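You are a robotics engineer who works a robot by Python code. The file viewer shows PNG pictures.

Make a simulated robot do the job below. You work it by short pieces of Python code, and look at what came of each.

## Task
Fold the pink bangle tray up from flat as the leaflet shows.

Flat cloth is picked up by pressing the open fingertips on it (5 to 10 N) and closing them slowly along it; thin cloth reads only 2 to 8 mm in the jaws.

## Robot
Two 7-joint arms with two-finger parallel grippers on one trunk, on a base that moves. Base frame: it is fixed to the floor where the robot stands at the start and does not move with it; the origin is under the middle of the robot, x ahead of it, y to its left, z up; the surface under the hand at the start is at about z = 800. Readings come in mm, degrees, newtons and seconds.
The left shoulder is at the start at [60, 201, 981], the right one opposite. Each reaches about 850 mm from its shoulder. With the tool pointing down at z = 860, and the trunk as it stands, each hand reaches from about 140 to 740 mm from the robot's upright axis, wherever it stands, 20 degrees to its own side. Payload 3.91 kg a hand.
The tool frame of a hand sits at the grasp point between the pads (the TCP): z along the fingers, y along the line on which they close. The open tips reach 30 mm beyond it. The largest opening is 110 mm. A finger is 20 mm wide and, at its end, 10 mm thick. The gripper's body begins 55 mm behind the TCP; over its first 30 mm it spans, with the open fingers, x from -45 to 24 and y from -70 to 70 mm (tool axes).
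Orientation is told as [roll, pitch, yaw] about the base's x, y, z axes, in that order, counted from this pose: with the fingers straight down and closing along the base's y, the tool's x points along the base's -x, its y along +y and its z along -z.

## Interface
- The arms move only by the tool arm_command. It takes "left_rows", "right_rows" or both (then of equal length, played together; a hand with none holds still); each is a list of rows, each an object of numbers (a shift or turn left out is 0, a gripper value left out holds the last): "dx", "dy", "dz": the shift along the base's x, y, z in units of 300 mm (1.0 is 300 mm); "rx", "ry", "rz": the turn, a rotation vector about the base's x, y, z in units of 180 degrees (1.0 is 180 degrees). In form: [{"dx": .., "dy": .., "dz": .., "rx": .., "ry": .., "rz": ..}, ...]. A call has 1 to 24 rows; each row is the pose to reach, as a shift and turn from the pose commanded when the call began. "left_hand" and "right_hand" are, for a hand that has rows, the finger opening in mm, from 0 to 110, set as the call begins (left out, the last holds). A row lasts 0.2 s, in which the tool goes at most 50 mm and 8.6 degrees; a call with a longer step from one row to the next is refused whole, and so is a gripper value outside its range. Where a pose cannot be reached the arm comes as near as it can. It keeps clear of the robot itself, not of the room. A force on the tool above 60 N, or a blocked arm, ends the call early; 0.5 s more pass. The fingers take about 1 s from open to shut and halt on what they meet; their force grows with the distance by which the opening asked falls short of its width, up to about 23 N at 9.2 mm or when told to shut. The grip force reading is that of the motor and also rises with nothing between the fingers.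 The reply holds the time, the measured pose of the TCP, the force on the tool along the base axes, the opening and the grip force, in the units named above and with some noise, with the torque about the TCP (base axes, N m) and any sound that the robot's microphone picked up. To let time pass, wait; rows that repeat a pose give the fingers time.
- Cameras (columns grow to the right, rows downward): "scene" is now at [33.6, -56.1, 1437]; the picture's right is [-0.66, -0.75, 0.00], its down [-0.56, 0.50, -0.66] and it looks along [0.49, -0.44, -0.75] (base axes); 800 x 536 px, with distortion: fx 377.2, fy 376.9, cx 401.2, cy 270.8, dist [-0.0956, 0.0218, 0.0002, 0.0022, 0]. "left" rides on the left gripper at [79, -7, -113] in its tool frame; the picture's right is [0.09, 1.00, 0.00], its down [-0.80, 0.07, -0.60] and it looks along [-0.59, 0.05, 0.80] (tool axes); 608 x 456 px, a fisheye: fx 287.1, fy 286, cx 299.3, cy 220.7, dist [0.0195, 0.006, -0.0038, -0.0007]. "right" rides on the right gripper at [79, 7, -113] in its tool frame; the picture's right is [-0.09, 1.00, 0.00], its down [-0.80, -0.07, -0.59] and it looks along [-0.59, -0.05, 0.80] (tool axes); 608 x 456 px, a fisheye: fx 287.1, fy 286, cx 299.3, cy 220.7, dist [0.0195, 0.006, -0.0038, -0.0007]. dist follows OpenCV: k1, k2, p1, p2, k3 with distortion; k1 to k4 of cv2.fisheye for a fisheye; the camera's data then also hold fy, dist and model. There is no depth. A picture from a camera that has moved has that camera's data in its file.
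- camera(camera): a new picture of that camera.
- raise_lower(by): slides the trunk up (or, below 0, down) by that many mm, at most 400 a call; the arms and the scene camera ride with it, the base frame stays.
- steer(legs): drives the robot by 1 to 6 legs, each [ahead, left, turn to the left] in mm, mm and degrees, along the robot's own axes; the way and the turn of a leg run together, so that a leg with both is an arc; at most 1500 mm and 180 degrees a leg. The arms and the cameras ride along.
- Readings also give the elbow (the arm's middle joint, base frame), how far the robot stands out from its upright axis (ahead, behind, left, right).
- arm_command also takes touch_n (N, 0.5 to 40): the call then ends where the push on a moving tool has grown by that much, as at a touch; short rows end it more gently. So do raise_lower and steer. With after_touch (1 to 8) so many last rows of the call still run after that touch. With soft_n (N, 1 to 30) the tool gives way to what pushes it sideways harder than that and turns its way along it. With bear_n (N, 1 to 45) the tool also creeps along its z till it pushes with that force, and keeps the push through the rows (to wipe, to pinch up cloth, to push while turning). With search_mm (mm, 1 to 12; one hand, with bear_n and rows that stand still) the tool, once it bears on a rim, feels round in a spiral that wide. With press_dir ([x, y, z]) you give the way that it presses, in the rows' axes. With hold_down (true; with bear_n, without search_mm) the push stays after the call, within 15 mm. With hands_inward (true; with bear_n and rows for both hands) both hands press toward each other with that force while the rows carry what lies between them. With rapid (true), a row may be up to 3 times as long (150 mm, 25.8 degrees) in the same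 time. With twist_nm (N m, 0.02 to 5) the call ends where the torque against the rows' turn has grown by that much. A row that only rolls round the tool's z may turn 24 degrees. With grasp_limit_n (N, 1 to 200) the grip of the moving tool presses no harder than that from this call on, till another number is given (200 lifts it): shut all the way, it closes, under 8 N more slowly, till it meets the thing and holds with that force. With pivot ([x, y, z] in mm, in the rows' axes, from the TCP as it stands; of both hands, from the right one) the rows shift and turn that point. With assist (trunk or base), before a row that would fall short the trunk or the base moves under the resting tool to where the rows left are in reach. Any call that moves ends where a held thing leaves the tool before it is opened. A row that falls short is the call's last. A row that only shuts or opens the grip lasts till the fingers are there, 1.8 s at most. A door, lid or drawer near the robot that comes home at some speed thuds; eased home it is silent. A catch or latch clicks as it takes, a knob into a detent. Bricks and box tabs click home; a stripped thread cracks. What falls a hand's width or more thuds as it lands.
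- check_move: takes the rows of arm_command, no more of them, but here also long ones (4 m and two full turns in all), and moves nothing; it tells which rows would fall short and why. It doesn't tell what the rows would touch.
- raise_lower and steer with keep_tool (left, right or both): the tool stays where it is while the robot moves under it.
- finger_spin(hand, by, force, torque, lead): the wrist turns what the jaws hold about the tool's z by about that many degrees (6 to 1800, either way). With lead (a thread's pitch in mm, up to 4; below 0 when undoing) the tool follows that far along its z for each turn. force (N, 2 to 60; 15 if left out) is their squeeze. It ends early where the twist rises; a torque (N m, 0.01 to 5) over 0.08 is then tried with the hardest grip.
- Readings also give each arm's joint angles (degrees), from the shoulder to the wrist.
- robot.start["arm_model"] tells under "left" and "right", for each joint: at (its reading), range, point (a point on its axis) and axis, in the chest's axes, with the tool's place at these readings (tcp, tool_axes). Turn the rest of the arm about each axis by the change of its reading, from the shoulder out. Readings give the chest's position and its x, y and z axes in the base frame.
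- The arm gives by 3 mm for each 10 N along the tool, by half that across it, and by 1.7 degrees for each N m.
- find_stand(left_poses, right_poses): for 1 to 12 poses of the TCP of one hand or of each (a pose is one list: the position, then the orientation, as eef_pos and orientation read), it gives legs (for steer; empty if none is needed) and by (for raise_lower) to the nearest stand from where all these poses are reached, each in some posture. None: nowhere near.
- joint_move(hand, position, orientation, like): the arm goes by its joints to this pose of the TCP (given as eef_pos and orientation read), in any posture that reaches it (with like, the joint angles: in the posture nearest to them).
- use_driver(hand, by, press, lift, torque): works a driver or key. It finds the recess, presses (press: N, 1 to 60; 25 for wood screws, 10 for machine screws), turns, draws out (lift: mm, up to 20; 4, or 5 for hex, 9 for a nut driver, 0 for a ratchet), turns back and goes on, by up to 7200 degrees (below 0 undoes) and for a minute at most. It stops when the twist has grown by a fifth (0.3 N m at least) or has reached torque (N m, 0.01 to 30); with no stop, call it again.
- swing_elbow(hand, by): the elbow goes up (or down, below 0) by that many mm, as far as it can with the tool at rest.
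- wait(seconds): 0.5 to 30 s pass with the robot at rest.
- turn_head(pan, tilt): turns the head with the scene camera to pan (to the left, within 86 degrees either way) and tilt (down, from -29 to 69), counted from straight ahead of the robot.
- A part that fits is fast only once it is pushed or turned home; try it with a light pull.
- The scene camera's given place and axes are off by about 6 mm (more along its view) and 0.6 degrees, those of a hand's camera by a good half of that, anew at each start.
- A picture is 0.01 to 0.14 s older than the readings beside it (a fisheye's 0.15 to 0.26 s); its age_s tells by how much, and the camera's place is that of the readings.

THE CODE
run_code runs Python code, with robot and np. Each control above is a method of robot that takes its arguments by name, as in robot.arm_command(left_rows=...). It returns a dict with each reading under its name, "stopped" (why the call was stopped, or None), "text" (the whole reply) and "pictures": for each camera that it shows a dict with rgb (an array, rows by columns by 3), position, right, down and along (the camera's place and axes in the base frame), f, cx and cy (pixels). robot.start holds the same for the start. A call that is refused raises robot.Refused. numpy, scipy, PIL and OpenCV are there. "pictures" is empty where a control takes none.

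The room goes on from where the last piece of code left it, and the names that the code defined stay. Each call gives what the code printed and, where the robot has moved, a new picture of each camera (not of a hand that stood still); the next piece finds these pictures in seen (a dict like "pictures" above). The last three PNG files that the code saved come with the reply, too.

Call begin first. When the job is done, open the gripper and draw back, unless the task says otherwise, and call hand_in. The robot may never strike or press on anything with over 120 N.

Request:
begin()

```text
The code runs in /workdir/runs/start0.
t: 0.0
left_eef_pos: [442.9, -54.0, 1078.8]
left_orientation: [0.1, 0.1, 0.0]
left_ft_force: [0.5, -0.8, 0.2]
left_ft_torque: [0.01, 0.02, 0.0]
left_finger_gap: 110.1
left_gripper_force: 0.0
left_joint angles: [-44.7, 37.9, -5.2, 64.7, -12.0, 90.6, 41.5]
left_elbow: [211.9, 156.7, 1281.0]
right_eef_pos: [340.6, -460.9, 1043.8]
right_orientation: [-0.1, 0.0, 0.0]
right_ft_force: [0.5, 0.3, -0.7]
right_ft_torque: [0.02, -0.01, 0.0]
right_finger_gap: 109.9
right_gripper_force: 0.1
right_joint angles: [32.4, 0.8, 4.2, 88.4, -17.8, 81.3, -27.1]
right_elbow: [66.0, -321.1, 1296.7]
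trunk travel left (down, up): [-425.0, 165.0]
robot x, y, heading: [-1.3, -0.4, -0.1]
stands out: [496.0, 287.0, 298.0, 531.0]
chest position: [1.8, -1.8, 979.8]
chest axes: [[1.0, 0.0, -0.0014], [0.0, 1.0, 0.0011], [0.0014, -0.0011, 1.0]]
head pan, tilt: [-41.5, 48.5]
at 0 s; pictures: scene, right, left
```

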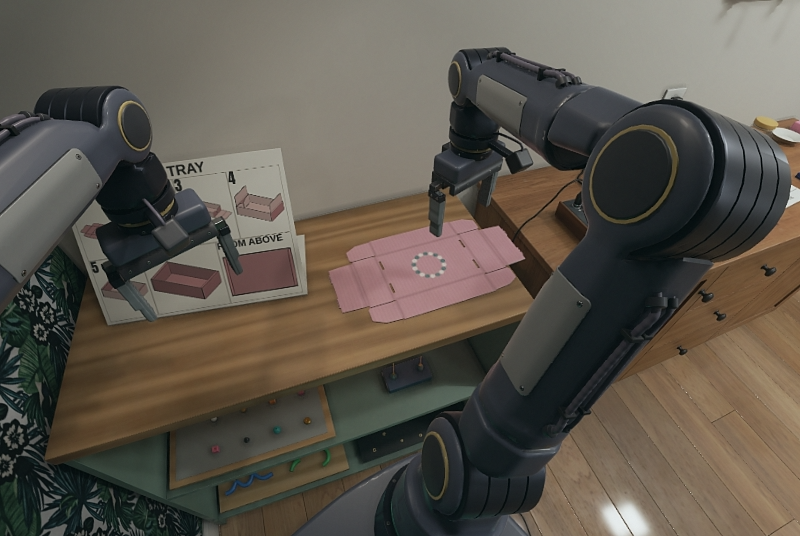

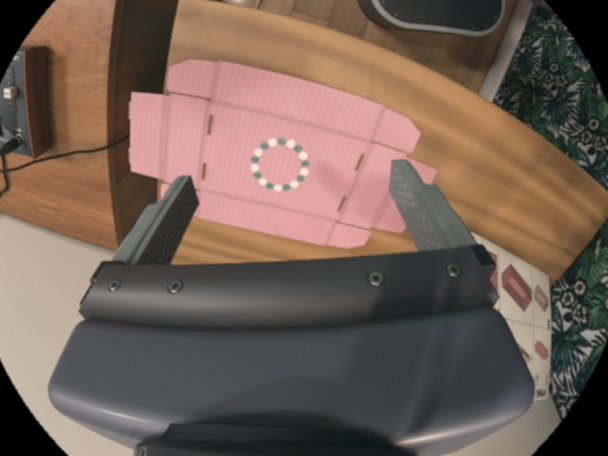

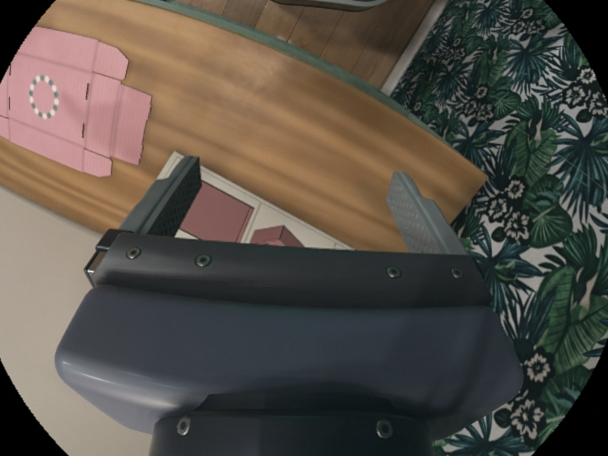

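```python
import pprint, os
s=robot.start
for k,v in s.items():
    if k not in('pictures','text'): print(k, v)
for c,p in s['pictures'].items():
    print(c,{k:v for k,v in p.items() if k!='rgb'})
from PIL import Image
im=Image.fromarray(s['pictures']['scene']['rgb'])
im.crop((60,130,330,340)).resize((1080,840),Image.LANCZOS).save('a.png')
im.crop((310,190,550,340)).resize((1200,750),Image.LANCZOS).save('b.png')
print(os.getcwd(), os.listdir('.'))
```

```text
stopped None
t 0.0
left_eef_pos [442.9, -54.0, 1078.8]
left_orientation [0.1, 0.1, 0.0]
left_ft_force [0.5, -0.8, 0.2]
left_ft_torque [0.01, 0.02, 0.0]
left_finger_gap 110.1
left_gripper_force 0.0
left_joint angles [-44.7, 37.9, -5.2, 64.7, -12.0, 90.6, 41.5]
left_elbow [211.9, 156.7, 1281.0]
right_eef_pos [340.6, -460.9, 1043.8]
right_orientation [-0.1, 0.0, 0.0]
right_ft_force [0.5, 0.3, -0.7]
right_ft_torque [0.02, -0.01, 0.0]
right_finger_gap 109.9
right_gripper_force 0.1
right_joint angles [32.4, 0.8, 4.2, 88.4, -17.8, 81.3, -27.1]
right_elbow [66.0, -321.1, 1296.7]
trunk travel left (down, up) [-425.0, 165.0]
robot x, y, heading [-1.3, -0.4, -0.1]
stands out [496.0, 287.0, 298.0, 531.0]
chest position [1.8, -1.8, 979.8]
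chest axes [[1.0, 0.0, -0.0014], [0.0, 1.0, 0.0011], [0.0014, -0.0011, 1.0]]
head pan, tilt [-41.5, 48.5]
arm_model {'left': {'at': [-44.73, 37.92, -5.16, 64.72, -12.01, 90.64, 41.54], 'range': [[-129.0, 129.0], [-84.0, 118.0], [-147.0, 147.0], [2.0, 152.0], [-164.0, 164.0], [-115.0, 115.0], [-172.0, 172.0]], 'point': [[58.8, 147.2, -151.0], [58.6, 202.5, 0.1], [102.7, 188.9, 90.3], [205.7, 157.0, 301.0], [280.4, 90.8, 302.3], [439.2, -49.9, 305.2], [439.4, -50.0, 235.2]], 'axis': [[-0.0013, 0.344, 0.939], [0.7041, 0.6671, -0.2434], [-0.4353, 0.1347, -0.8902], [0.6508, 0.7303, -0.2077], [-0.7484, 0.6631, -0.0135], [0.6632, 0.7485, 0.0003], [-0.0019, 0.0013, 1.0]], 'slides': [False, False, False, False, False, False, False], 'tcp': [439.6, -50.2, 100.2], 'tool_axes': [[-1.0, 0.0, -0.0019], [0.0, 1.0, -0.0013], [0.0019, -0.0013, -1.0]]}, 'right': {'at': [32.45, 0.8, 4.15, 88.45, -17.85, 81.33, -27.06], 'range': [[-129.0, 129.0], [-84.0, 118.0], [-147.0, 147.0], [2.0, 152.0], [-164.0, 164.0], [-115.0, 115.0], [-172.0, 172.0]], 'point': [[58.8, -145.3, -150.7], [58.6, -200.3, 0.5], [59.7, -235.7, 95.6], [62.1, -318.2, 317.3], [150.1, -363.1, 302.5], [336.9, -458.6, 271.0], [337.0, -458.7, 201.0]], 'axis': [[0.0013, 0.3418, -0.9398], [0.5361, 0.7931, 0.2892], [0.0105, -0.3489, 0.9371], [0.4736, 0.8271, 0.3026], [0.8807, -0.4499, -0.1485], [0.4549, 0.8906, -0.0005], [0.0018, -0.0015, -1.0]], 'slides': [False, False, False, False, False, False, False], 'tcp': [337.3, -458.9, 66.0], 'tool_axes': [[-1.0, 0.0, -0.0018], [0.0, 1.0, -0.0015], [0.0018, -0.0015, -1.0]]}}
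scene {'position': array([  33.6,  -56.1, 1437. ]), 'right': array([-6.624e-01, -7.491e-01,  1.000e-04]), 'down': array([-0.5624,  0.4973, -0.6606]), 'along': array([ 0.4948, -0.4377, -0.7507]), 'f': 377.2, 'cx': 401.2, 'cy': 270.8, 'fy': 376.9, 'dist': array([-0.0956,  0.0218,  0.0002,  0.0022,  0.    ]), 'model': 'radial', 'age_s': 0.036}
right {'position': array([ 261.5, -453.8, 1158.1]), 'right': array([0.0881, 0.9961, 0.    ]), 'down': array([ 0.802 , -0.0711,  0.593 ]), 'along': array([ 0.5908, -0.0523, -0.8051]), 'f': 287.1, 'cx': 299.3, 'cy': 220.7, 'fy': 286.0, 'dist': array([ 0.0195,  0.006 , -0.0038, -0.0007]), 'model': 'fisheye', 'age_s': 0.245}
left {'position': array([ 364. ,  -60.1, 1195.1]), 'right': array([-8.770e-02,  9.961e-01,  5.000e-04]), 'down': array([0.8017, 0.0703, 0.5935]), 'along': array([ 0.5911,  0.0524, -0.8048]), 'f': 287.1, 'cx': 299.3, 'cy': 220.7, 'fy': 286.0, 'dist': array([ 0.0195,  0.006 , -0.0038, -0.0007]), 'model': 'fisheye', 'age_s': 0.186}
/workdir/runs/start0 ['now.json', '.link', '.new', 'a.png', '.mark', '.shown', 'printed.txt', 'pics', 'b.png']
at 0 s; pictures: a.png, b.png
```

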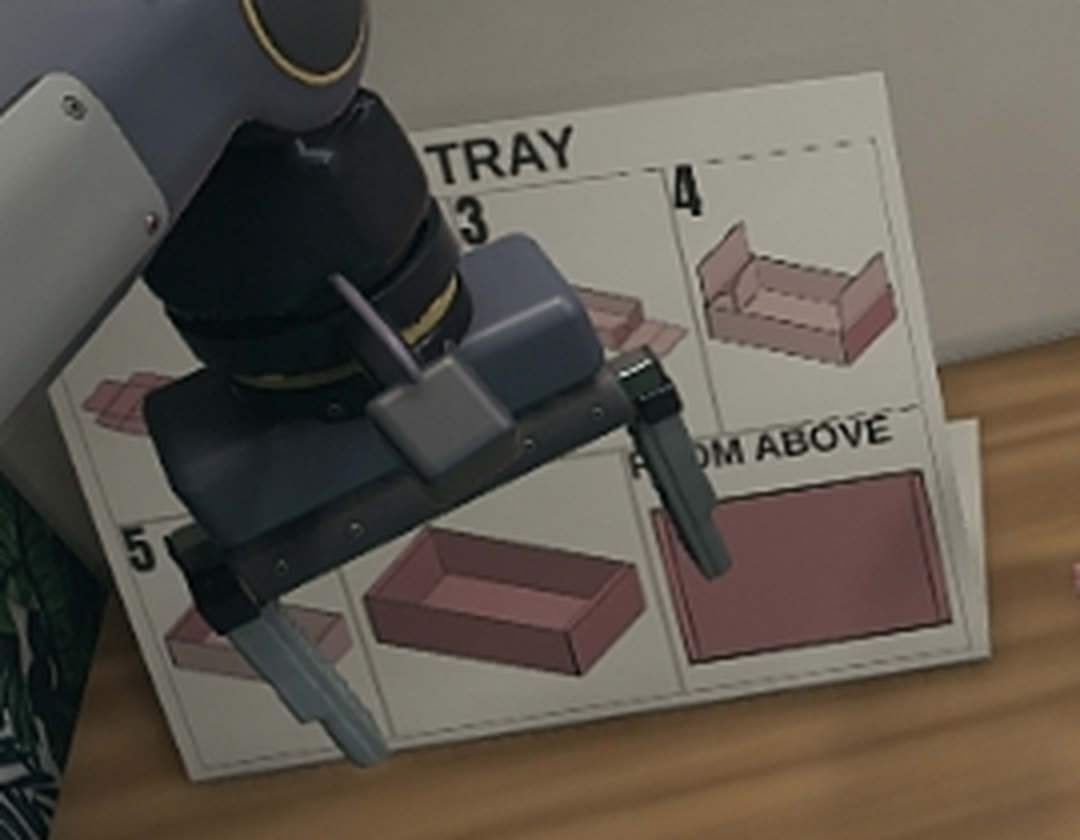

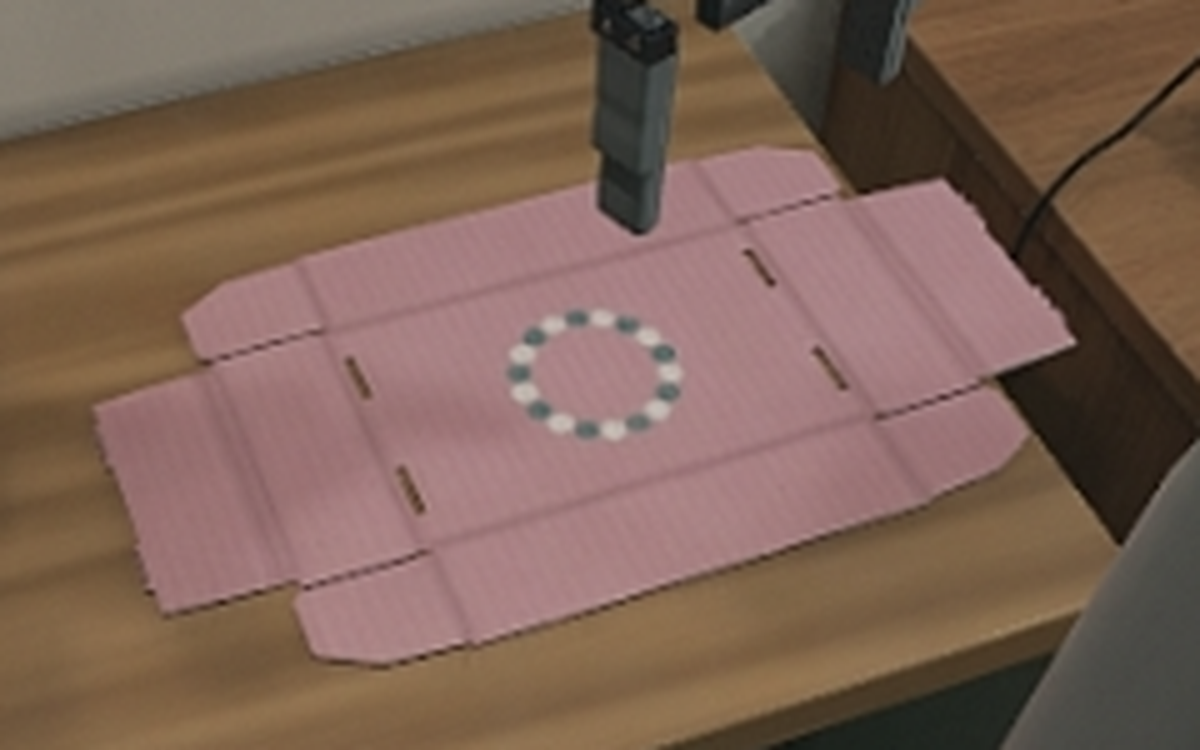

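```python
import cv2
from scipy.spatial.transform import Rotation as Rot
np.set_printoptions(precision=1,suppress=True,linewidth=160)
def Kmat(p): return np.array([[p['f'],0,p['cx']],[0,p.get('fy',p['f']),p['cy']],[0,0,1.]])
def Rcam(p): return np.array([p['right'],p['down'],p['along']],float)
def ray(p,uv):
    uv=np.array(uv,float).reshape(-1,1,2)
    if p['model']=='fisheye':
        K=Kmat(p); m=(uv.reshape(-1,2)-K[:2,2])/np.array([K[0,0],K[1,1]]); td=np.linalg.norm(m,axis=1)+1e-12; th=td.copy(); k=p['dist']
        for _ in range(20): th=td/(1+k[0]*th**2+k[1]*th**4+k[2]*th**6+k[3]*th**8)
        d=np.c_[m/td[:,None]*np.sin(th)[:,None],np.cos(th)]
    else:
        n=cv2.undistortPointsIter(uv,Kmat(p),np.array(p['dist'],float),None,None,(3,50,1e-8)).reshape(-1,2)
        d=np.c_[n,np.ones(len(n))]
    d=d@Rcam(p); return d/np.linalg.norm(d,axis=1)[:,None]
def onz(p,uv,z):
    d=ray(p,uv); o=np.array(p['position']); t=(z-o[2])/d[:,2]; return o+d*t[:,None]
def proj(p,X):
    X=np.array(X,float).reshape(-1,3); c=(X-p['position'])@Rcam(p).T; k=p['dist']
    if p['model']=='fisheye':
        r=np.hypot(c[:,0],c[:,1])+1e-12; th=np.arctan2(r,c[:,2]); td=th*(1+k[0]*th**2+k[1]*th**4+k[2]*th**6+k[3]*th**8)
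        x=c[:,0]/r*td; y=c[:,1]/r*td
    else:
        a=c[:,0]/c[:,2]; b=c[:,1]/c[:,2]; r2=a*a+b*b; f=1+k[0]*r2+k[1]*r2**2+k[4]*r2**3
        x=a*f+2*k[2]*a*b+k[3]*(r2+2*a*a); y=b*f+k[2]*(r2+2*b*b)+2*k[3]*a*b
    return np.c_[x*p['f']+p['cx'],y*p.get('fy',p['f'])+p['cy']]
def tri(obs):
    A=np.zeros((3,3));b=np.zeros(3);L=[]
    for p,uv in obs:
        d=ray(p,uv)[0];M=np.eye(3)-np.outer(d,d);A+=M;b+=M@p['position'];L.append((M,p['position']))
    X=np.linalg.solve(A,b); return X,[round(float(np.linalg.norm(M@(X-o))),1) for M,o in L]
P0=s['pictures']
sc=P0['scene']
pts={'baseLfar':(310+325/5,190+332/5),'baseLnear':(310+428/5,190+550/5),'baseRfar':(310+740/5,190+222/5),'baseRnear':(310+876/5,190+417/5),
'tblNL':(45,459),'tblNR':(534,312),'tblFR':(455,192),'leafL':(107,325),'leafR':(307,294)}
for k,v in pts.items(): print(k,onz(sc,v,800))
def ortho(p,c,z,w,h,res=0.5,ang=0):
    # top-down: picture up = direction ang (deg from +x)
    a=np.radians(ang); up=np.array([np.cos(a),np.sin(a)]); rt=np.array([np.sin(a),-np.cos(a)])
    u=(np.arange(int(w/res))-w/res/2)*res; v=(np.arange(int(h/res))-h/res/2)*res
    U,V=np.meshgrid(u,v); XY=np.array(c[:2])+U[...,None]*rt-V[...,None]*up
    uv=proj(p,np.c_[XY.reshape(-1,2),np.full(U.size,z)]).reshape(*U.shape,2).astype(np.float32)
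    return cv2.remap(p['rgb'],uv[...,0],uv[...,1],cv2.INTER_CUBIC)
Image.fromarray(ortho(sc,(400,-250),800,1200,900,1.0)).save('a.png')
Image.fromarray(ortho(P0['right'],(400,-250),800,1200,900,1.0)).save('b.png')
```

```text
baseLfar [[ 527.4 -411.4  800. ]]
baseLnear [[ 399.8 -364.3  800. ]]
baseRfar [[ 450.4 -611.6  800. ]]
baseRnear [[ 322.8 -563.5  800. ]]
tblNL [[535.3 298.8 800. ]]
tblNR [[ 185.9 -558.2  800. ]]
tblFR [[ 573.1 -732.5  800. ]]
leafL [[751.5 139.6 800. ]]
leafR [[ 537.8 -231.7  800. ]]
at 0 s; pictures: a.png, b.png
```

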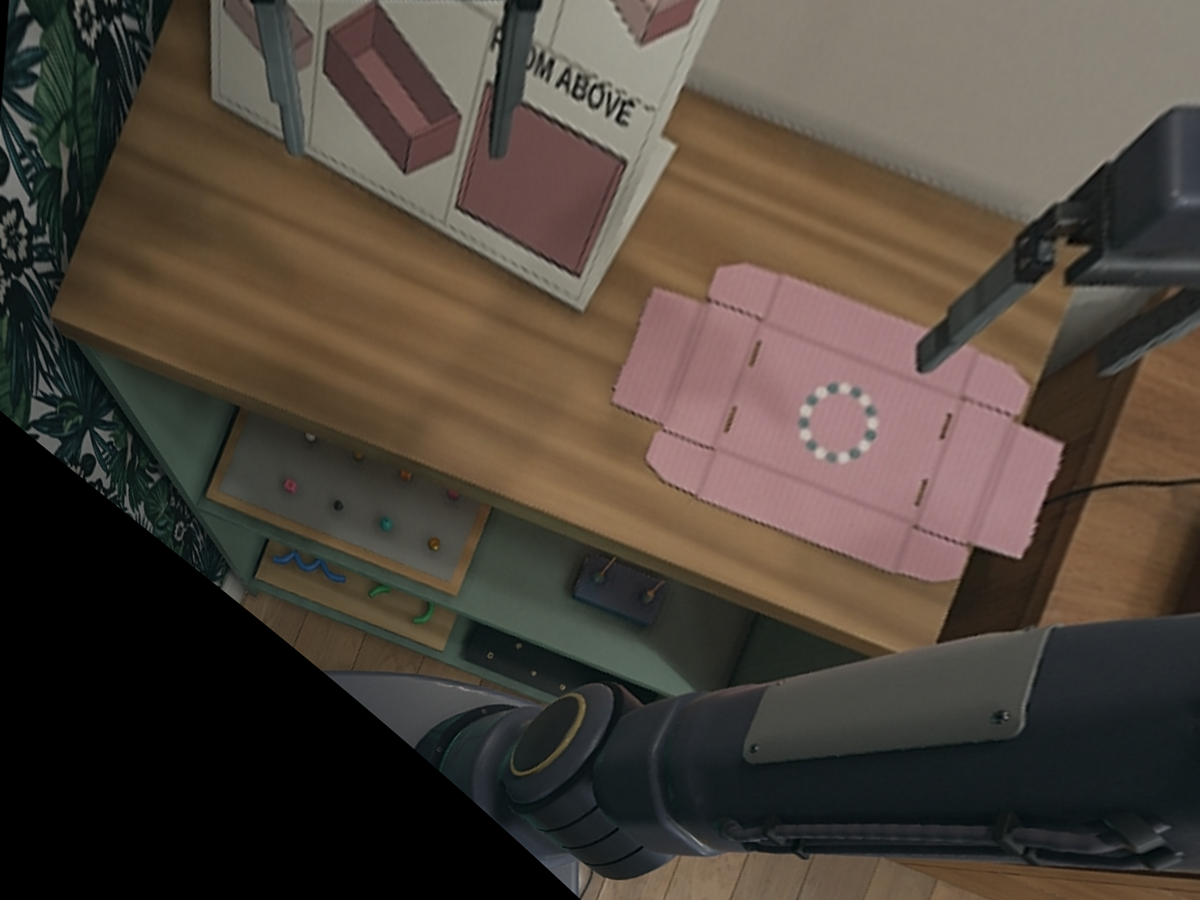

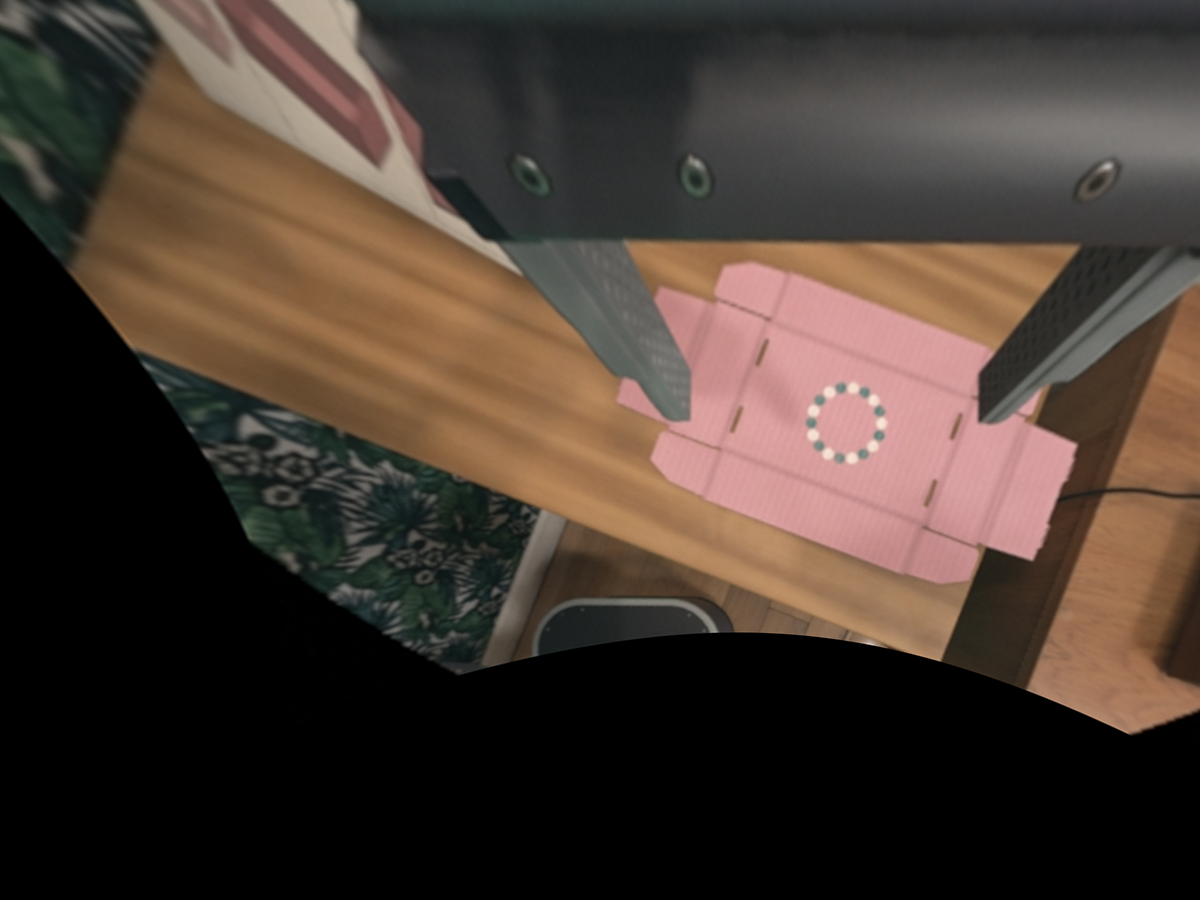

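```python
R0=np.diag([-1.,1,-1])
def rpy2R(o): return Rot.from_euler('xyz',o,degrees=True).as_matrix()@R0
def R2rpy(R): return Rot.from_matrix(R@R0.T).as_euler('xyz',degrees=True)
last=dict(robot.start)
def upd(r):
    global last
    last={**last,**r}; return r
def pos(h): return np.array(last[h+'_eef_pos'],float)
def ori(h): return rpy2R(last[h+'_orientation'])
def show(r=None):
    r=r or last
    for h in('left','right'):
        print(h,r[h+'_eef_pos'],r[h+'_orientation'],'F',r[h+'_ft_force'],'T',r[h+'_ft_torque'],'gap',r[h+'_finger_gap'],'g',r[h+'_gripper_force'],'J',r[h+'_joint angles'],'el',r[h+'_elbow'])
    print('t',r['t'],'stopped',r['stopped'],{k:v for k,v in r.items() if 'sound' in k})
def row(dp,dR):
    rv=Rot.from_matrix(dR).as_rotvec()/np.pi
    return dict(dx=dp[0]/300,dy=dp[1]/300,dz=dp[2]/300,rx=rv[0],ry=rv[1],rz=rv[2])
def lin(p0,R0_,p1,R1,n):
    rv=Rot.from_matrix(R1@R0_.T).as_rotvec()
    return [(p0+(p1-p0)*k/n,Rot.from_rotvec(rv*k/n).as_matrix()@R0_) for k in range(1,n+1)]
def nsteps(p0,Ra,p1,Rb,mm=35,deg=7):
    return max(1,int(np.ceil(max(np.linalg.norm(p1-p0)/mm,np.degrees(Rot.from_matrix(Rb@Ra.T).magnitude())/deg))))
def simple(h,p,R,mm=35,deg=7,**kw):
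    p=np.array(p,float);p0=pos(h);Ra=ori(h)
    W=lin(p0,Ra,p,R,nsteps(p0,Ra,p,R,mm,deg))
    rows=[row(a-p0,b@Ra.T) for a,b in W]
    return upd(robot.arm_command(**{h+'_rows':rows},**kw))
r=simple('left',(400,90,1090),rpy2R([0,-35,-25]))
print(r['text'])
```

```text
t: 2.5
left_eef_pos: [400.2, 93.7, 1091.6]
left_orientation: [0.1, -35.0, -25.2]
left_ft_force: [0.3, 0.2, -0.2]
left_ft_torque: [0.02, -0.03, 0.0]
left_finger_gap: 110.1
left_gripper_force: 0.0
left_joint angles: [-40.0, -3.6, -6.8, 111.3, -25.9, 49.8, 15.3]
left_elbow: [43.5, 329.5, 1294.6]
right_eef_pos: [339.8, -461.1, 1044.9]
right_orientation: [0.0, 0.0, 0.0]
right_ft_force: [-0.8, -0.6, 0.2]
right_ft_torque: [-0.03, 0.02, -0.05]
right_finger_gap: 109.9
right_gripper_force: 0.1
right_joint angles: [32.4, 0.9, 4.1, 88.4, -17.8, 81.4, -27.1]
right_elbow: [63.8, -319.7, 1296.6]
left joints allow a turn about the tool's z of: [190.0, -150.0]
trunk travel left (down, up): [-425.0, 165.0]
robot x, y, heading: [-1.3, -0.4, -0.1]
stands out: [450.0, 287.0, 404.0, 531.0]
chest position: [0.0, -0.2, 981.3]
chest axes: [[1.0, 0.0001, -0.0009], [0.0, 1.0, 0.0005], [0.0009, -0.0005, 1.0]]
head pan, tilt: [-41.5, 48.5]
at 2 s; pictures: scene, left
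```

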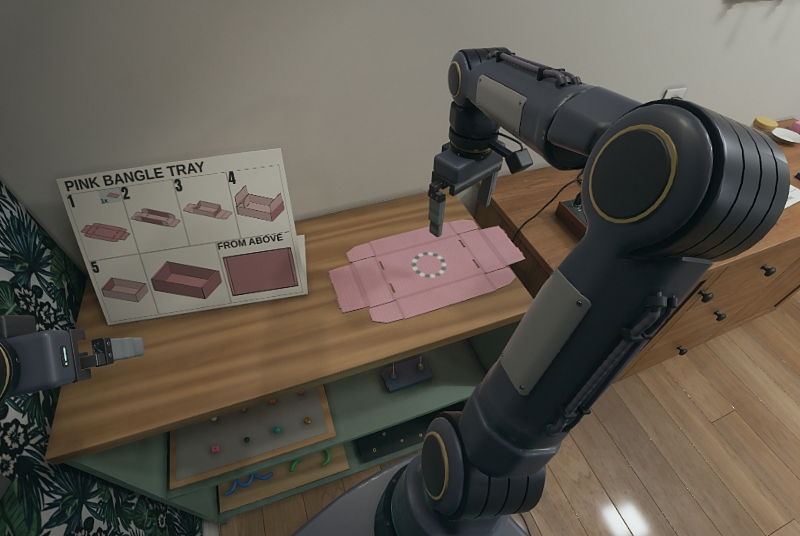

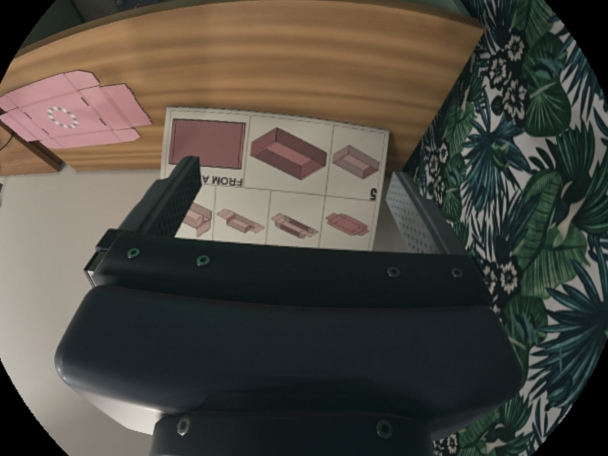

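```python
im=Image.fromarray(seen['scene']['rgb'])
im.crop((50,140,320,335)).resize((1350,975),Image.LANCZOS).save('a.png')
r=simple('left',(570,10,1060),rpy2R([0,-50,-29]))
show()
p=robot.camera(camera='left')['pictures']['left']
Image.fromarray(p['rgb']).rotate(180).crop((50,180,560,456)).resize((1530,828),Image.LANCZOS).save('b.png')
```

```text
left [567.6, 7.0, 1060.5] [0.0, -50.1, -28.9] F [0.4, -0.7, -0.9] T [-0.04, 0.03, -0.02] gap 110.1 g 0.1 J [-31.2, 24.2, -6.5, 94.6, -22.2, 20.8, 7.2] el [177.9, 241.0, 1298.4]
right [339.4, -461.3, 1044.9] [0.0, 0.0, 0.0] F [-0.5, -0.4, 0.6] T [-0.04, 0.03, 0.0] gap 109.9 g 0.0 J [32.5, 0.8, 4.1, 88.5, -17.8, 81.4, -27.1] el [63.9, -319.9, 1295.0]
t 4.3 stopped None {}
at 4 s; pictures: scene, left, a.png, b.png
```

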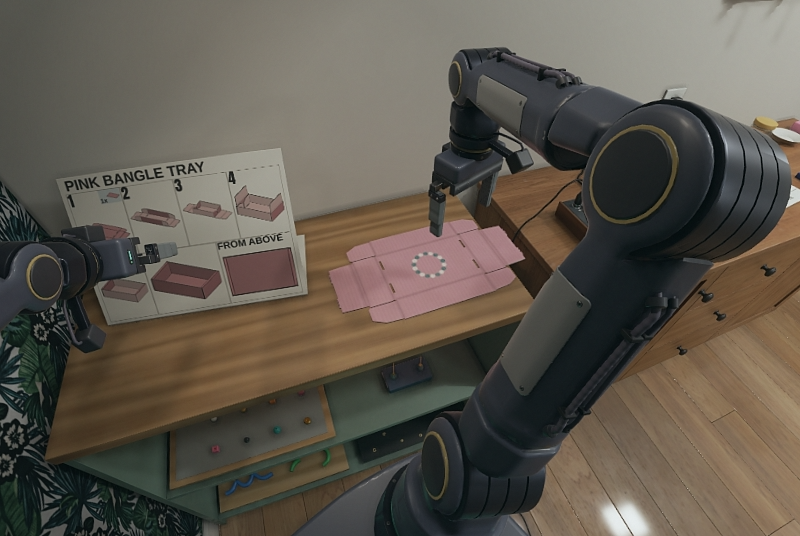

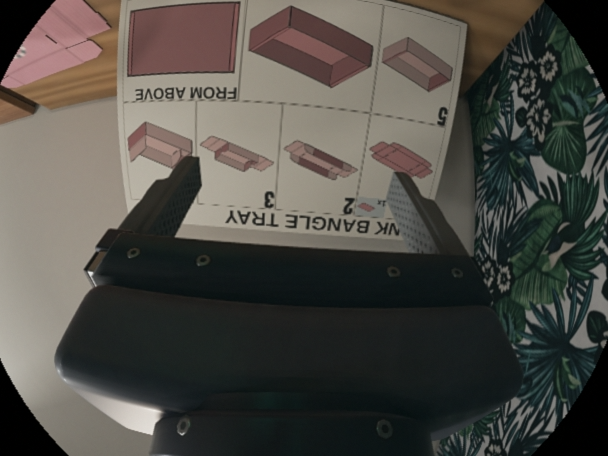

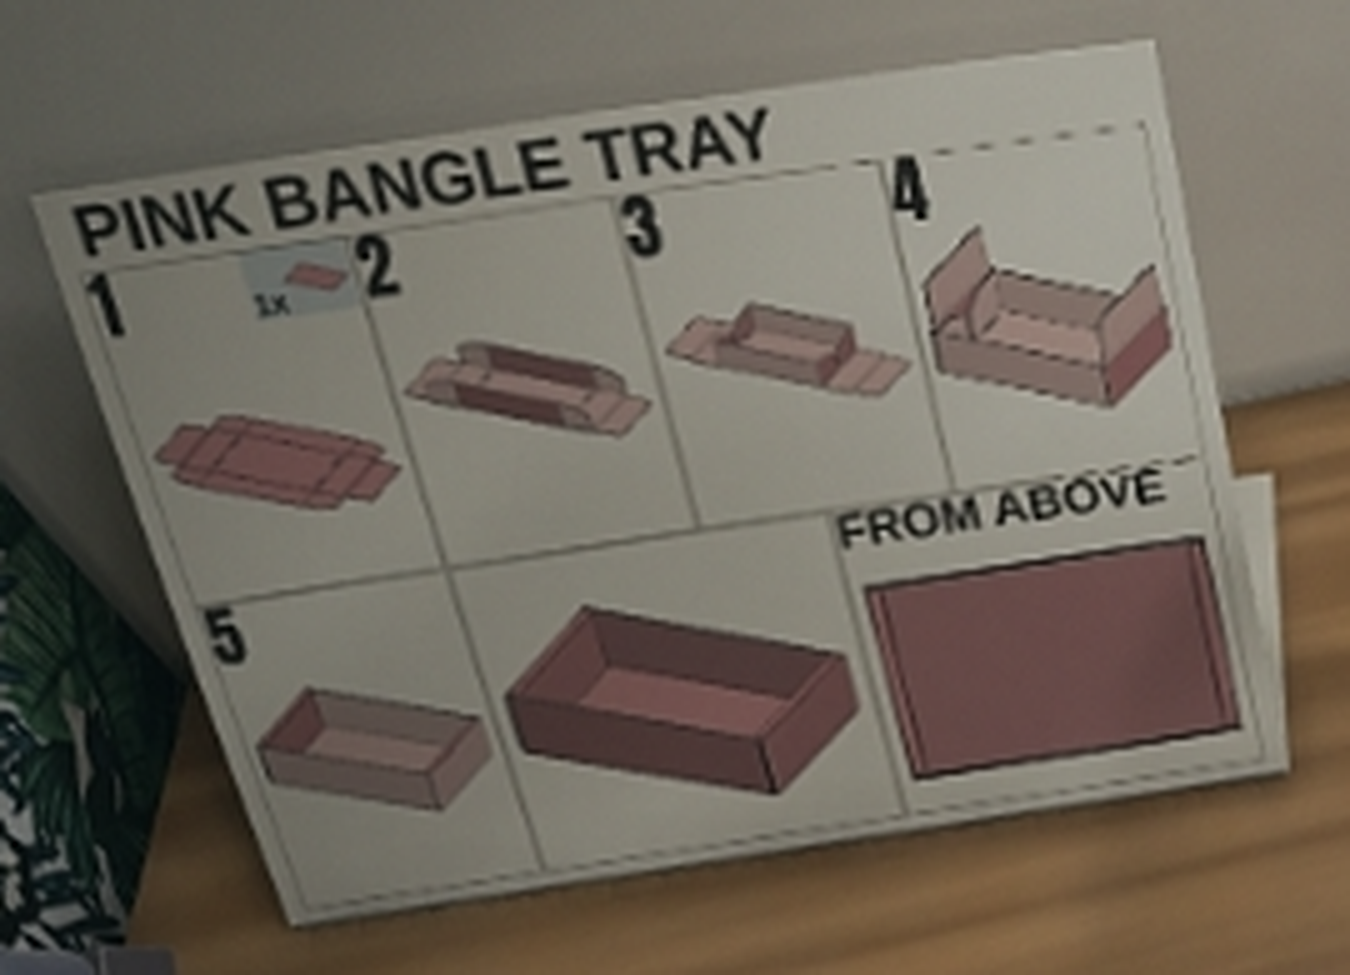

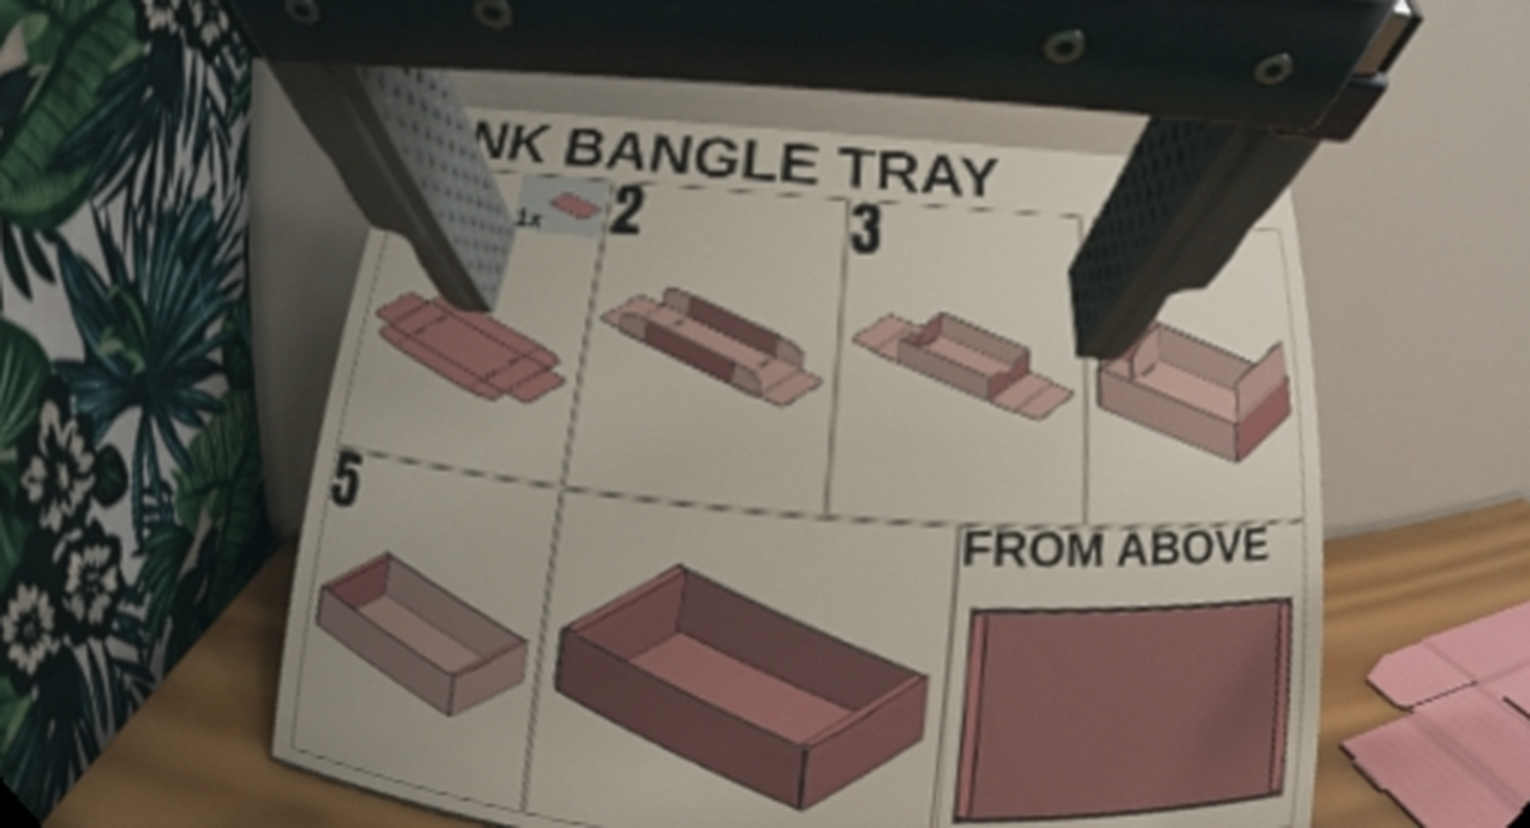

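```python
r=simple('left',(370,130,1060),rpy2R([0,0,0]))
show()
for i,(pan,tilt) in enumerate([(-80,55),(0,65),(70,50)]):
    r=upd(robot.turn_head(pan=pan,tilt=tilt))
    p=robot.camera(camera='scene')['pictures']['scene']
    globals()['look%d'%i]=p
    Image.fromarray(p['rgb']).save('l%d.png'%i)
upd(robot.turn_head(pan=-45,tilt=60));
```

```text
left [373.4, 130.0, 1060.1] [0.0, 0.1, 0.1] F [0.2, 0.0, -0.5] T [0.01, 0.01, 0.05] gap 110.1 g 0.1 J [-38.4, 9.1, -12.1, 97.9, -16.0, 82.7, 29.7] el [102.3, 283.8, 1304.4]
right [340.0, -461.1, 1044.8] [0.0, 0.0, 0.0] F [-0.6, 0.0, -0.1] T [0.01, 0.01, -0.02] gap 109.9 g 0.1 J [32.4, 0.9, 4.1, 88.3, -17.8, 81.4, -27.1] el [63.5, -319.8, 1298.2]
t 6.4 stopped None {}
at 14 s; pictures: scene, left, l0.png, l1.png, l2.png
```

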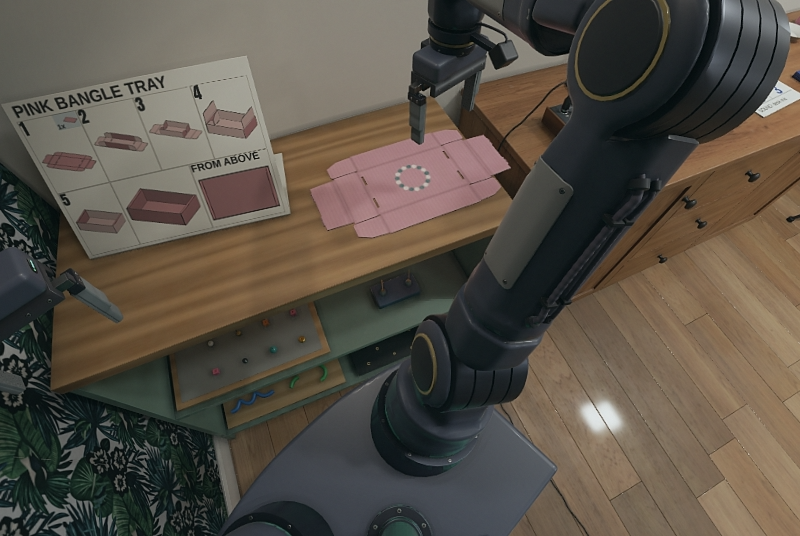

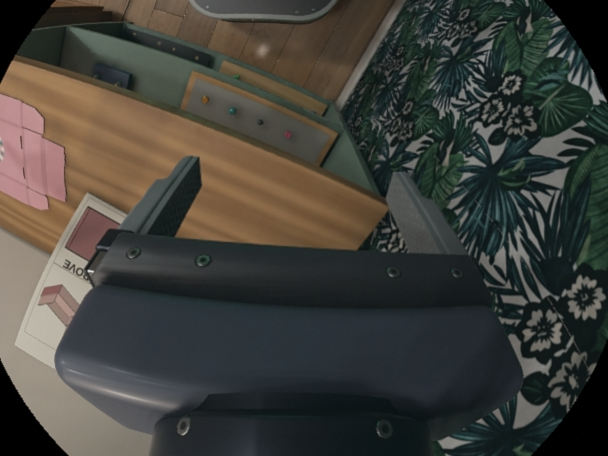

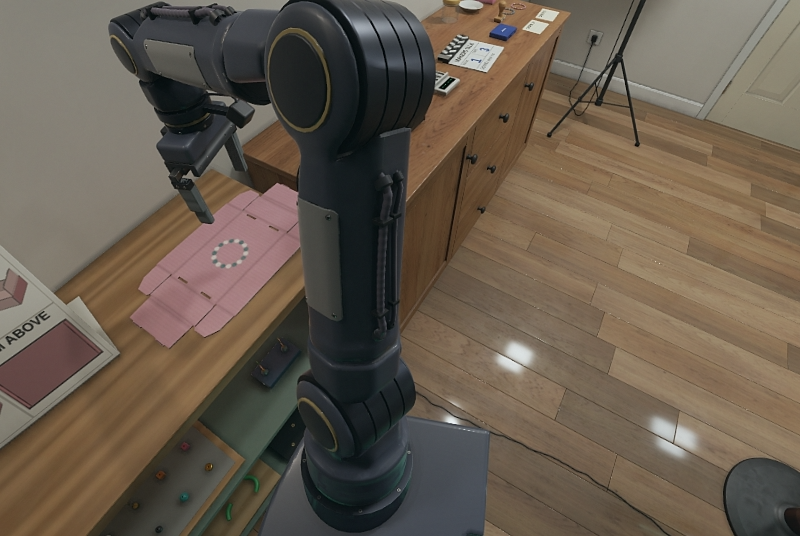

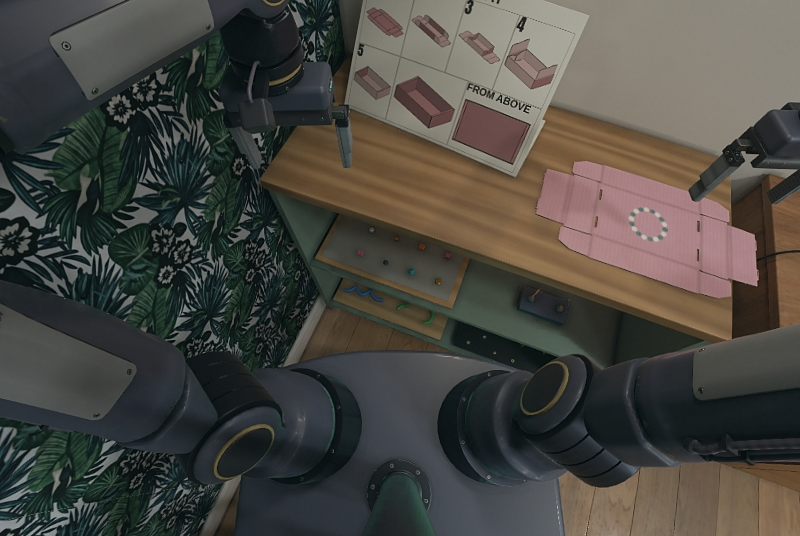

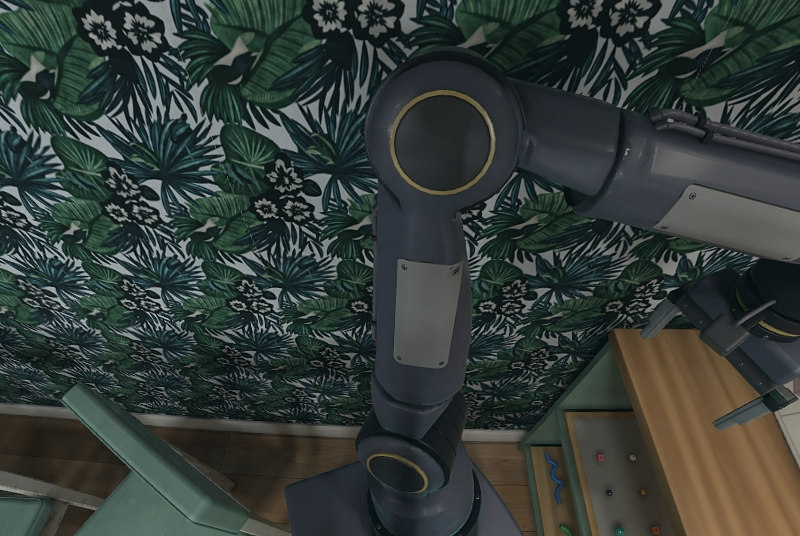

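```python
from PIL import ImageDraw
def grid(img,c,w,h,res,ang,step=200):
    im=Image.fromarray(img);d=ImageDraw.Draw(im)
    a=np.radians(ang); up=np.array([np.cos(a),np.sin(a)]); lf=np.array([-np.sin(a),np.cos(a)])
    cv_,cu=np.dot(c[:2],up),np.dot(c[:2],lf)
    for k in range(-3000,3000,step):
        x=(w/2-(k-cu))/res; y=(h/2-(k-cv_))/res
        if 0<x<w/res: d.line([x,0,x,h/res],fill=(255,255,0)); d.text((x+2,2),'u%d'%k)
        if 0<y<h/res: d.line([0,y,w/res,y],fill=(255,255,0)); d.text((2,y+2),'v%d'%k)
    return im
grid(ortho(look0,(-150,-400),0,2400,2000,2.5,-22),(-150,-400),2400,2000,2.5,-22).save('a.png')
grid(ortho(look2,(-150,200),0,2400,2000,2.5,-22),(-150,200),2400,2000,2.5,-22).save('b.png')
grid(ortho(look1,(500,-300),800,1400,900,1.2,-22),(500,-300),1400,900,1.2,-22,100).save('c.png')
print(onz(look2,[(80,385),(250,515)],850))
```

```text
[[-442.2  484.   850. ]
 [-176.4  198.7  850. ]]
at 14 s; pictures: a.png, b.png, c.png
```

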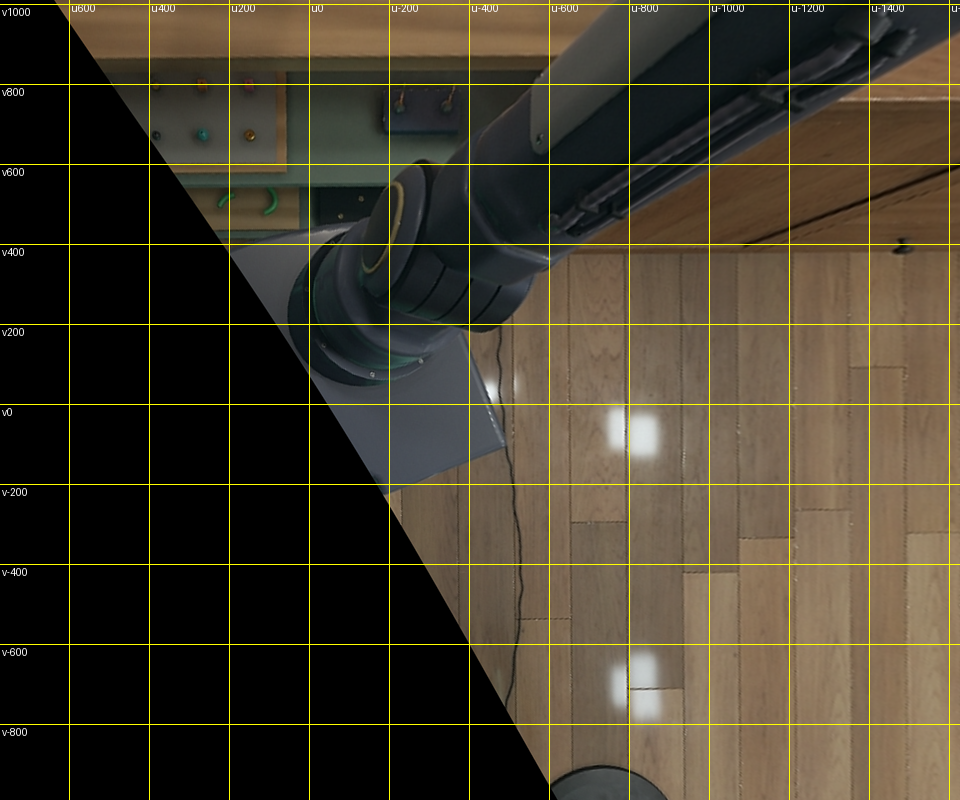

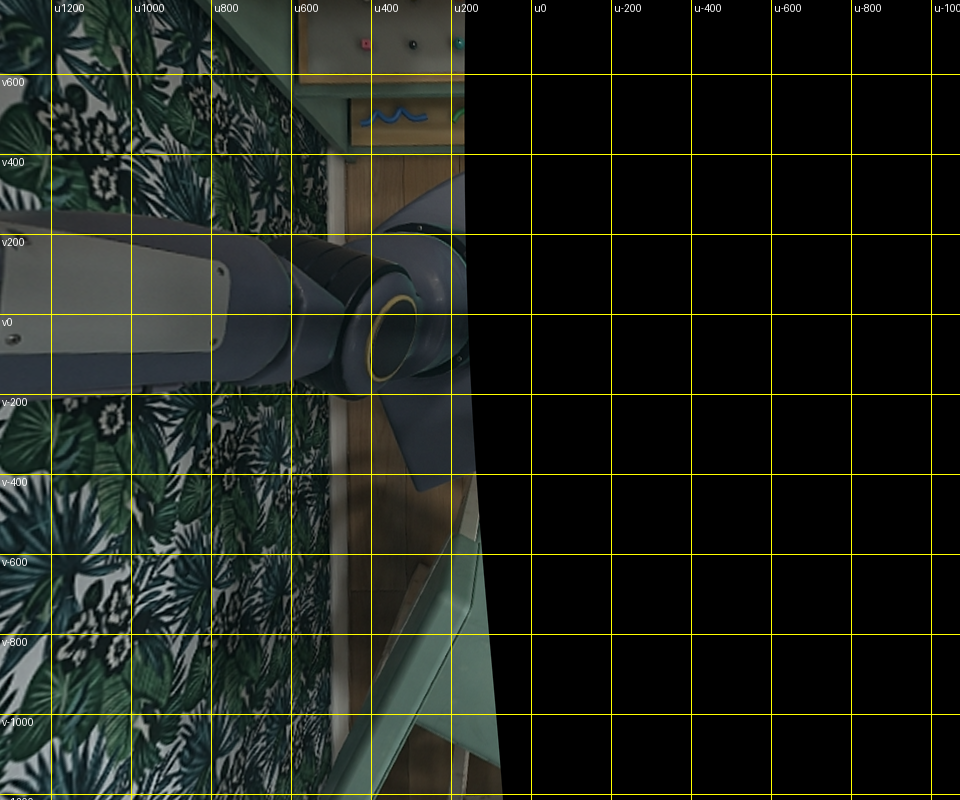

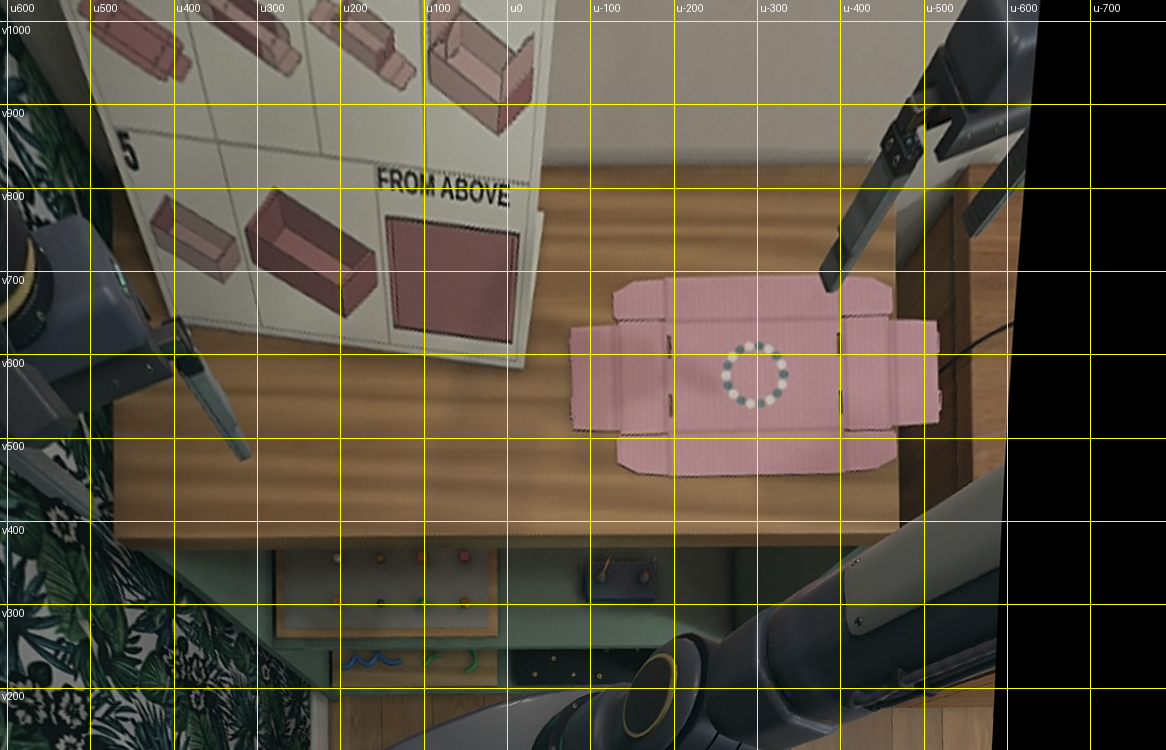

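```python
upd(robot.turn_head(pan=86,tilt=60)); lookA=robot.camera(camera='scene')['pictures']['scene']
Image.fromarray(lookA['rgb']).save('a.png')
r=upd(robot.steer(legs=[[-45,-115,0]])); print(r['text'])
lookB=robot.camera(camera='scene')['pictures']['scene']
Image.fromarray(lookB['rgb']).save('b.png')
```

```text
t: 18.1
left_eef_pos: [326.7, 12.1, 1060.8]
left_orientation: [0.1, 0.2, 0.0]
left_ft_force: [-0.5, -0.3, 0.2]
left_ft_torque: [-0.02, 0.05, -0.01]
left_finger_gap: 110.1
left_gripper_force: 0.0
left_joint angles: [-38.4, 9.2, -12.1, 97.7, -16.0, 82.7, 29.6]
left_elbow: [58.2, 167.8, 1305.8]
right_eef_pos: [295.6, -577.8, 1045.1]
right_orientation: [0.0, 0.0, 0.0]
right_ft_force: [0.2, 0.6, -0.3]
right_ft_torque: [0.0, -0.02, 0.01]
right_finger_gap: 109.9
right_gripper_force: 0.1
right_joint angles: [32.5, 0.9, 4.1, 88.3, -17.8, 81.4, -27.1]
right_elbow: [18.7, -439.8, 1297.3]
trunk travel left (down, up): [-425.0, 165.0]
robot x, y, heading: [-46.8, -115.7, 0.1]
stands out: [424.0, 287.0, 354.0, 531.0]
chest position: [-45.3, -119.3, 980.5]
chest axes: [[1.0, -0.0001, -0.001], [0.0001, 1.0, 0.0008], [0.001, -0.0008, 1.0]]
head pan, tilt: [85.9, 60.1]
at 18 s; pictures: scene, right, left, a.png, b.png
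```

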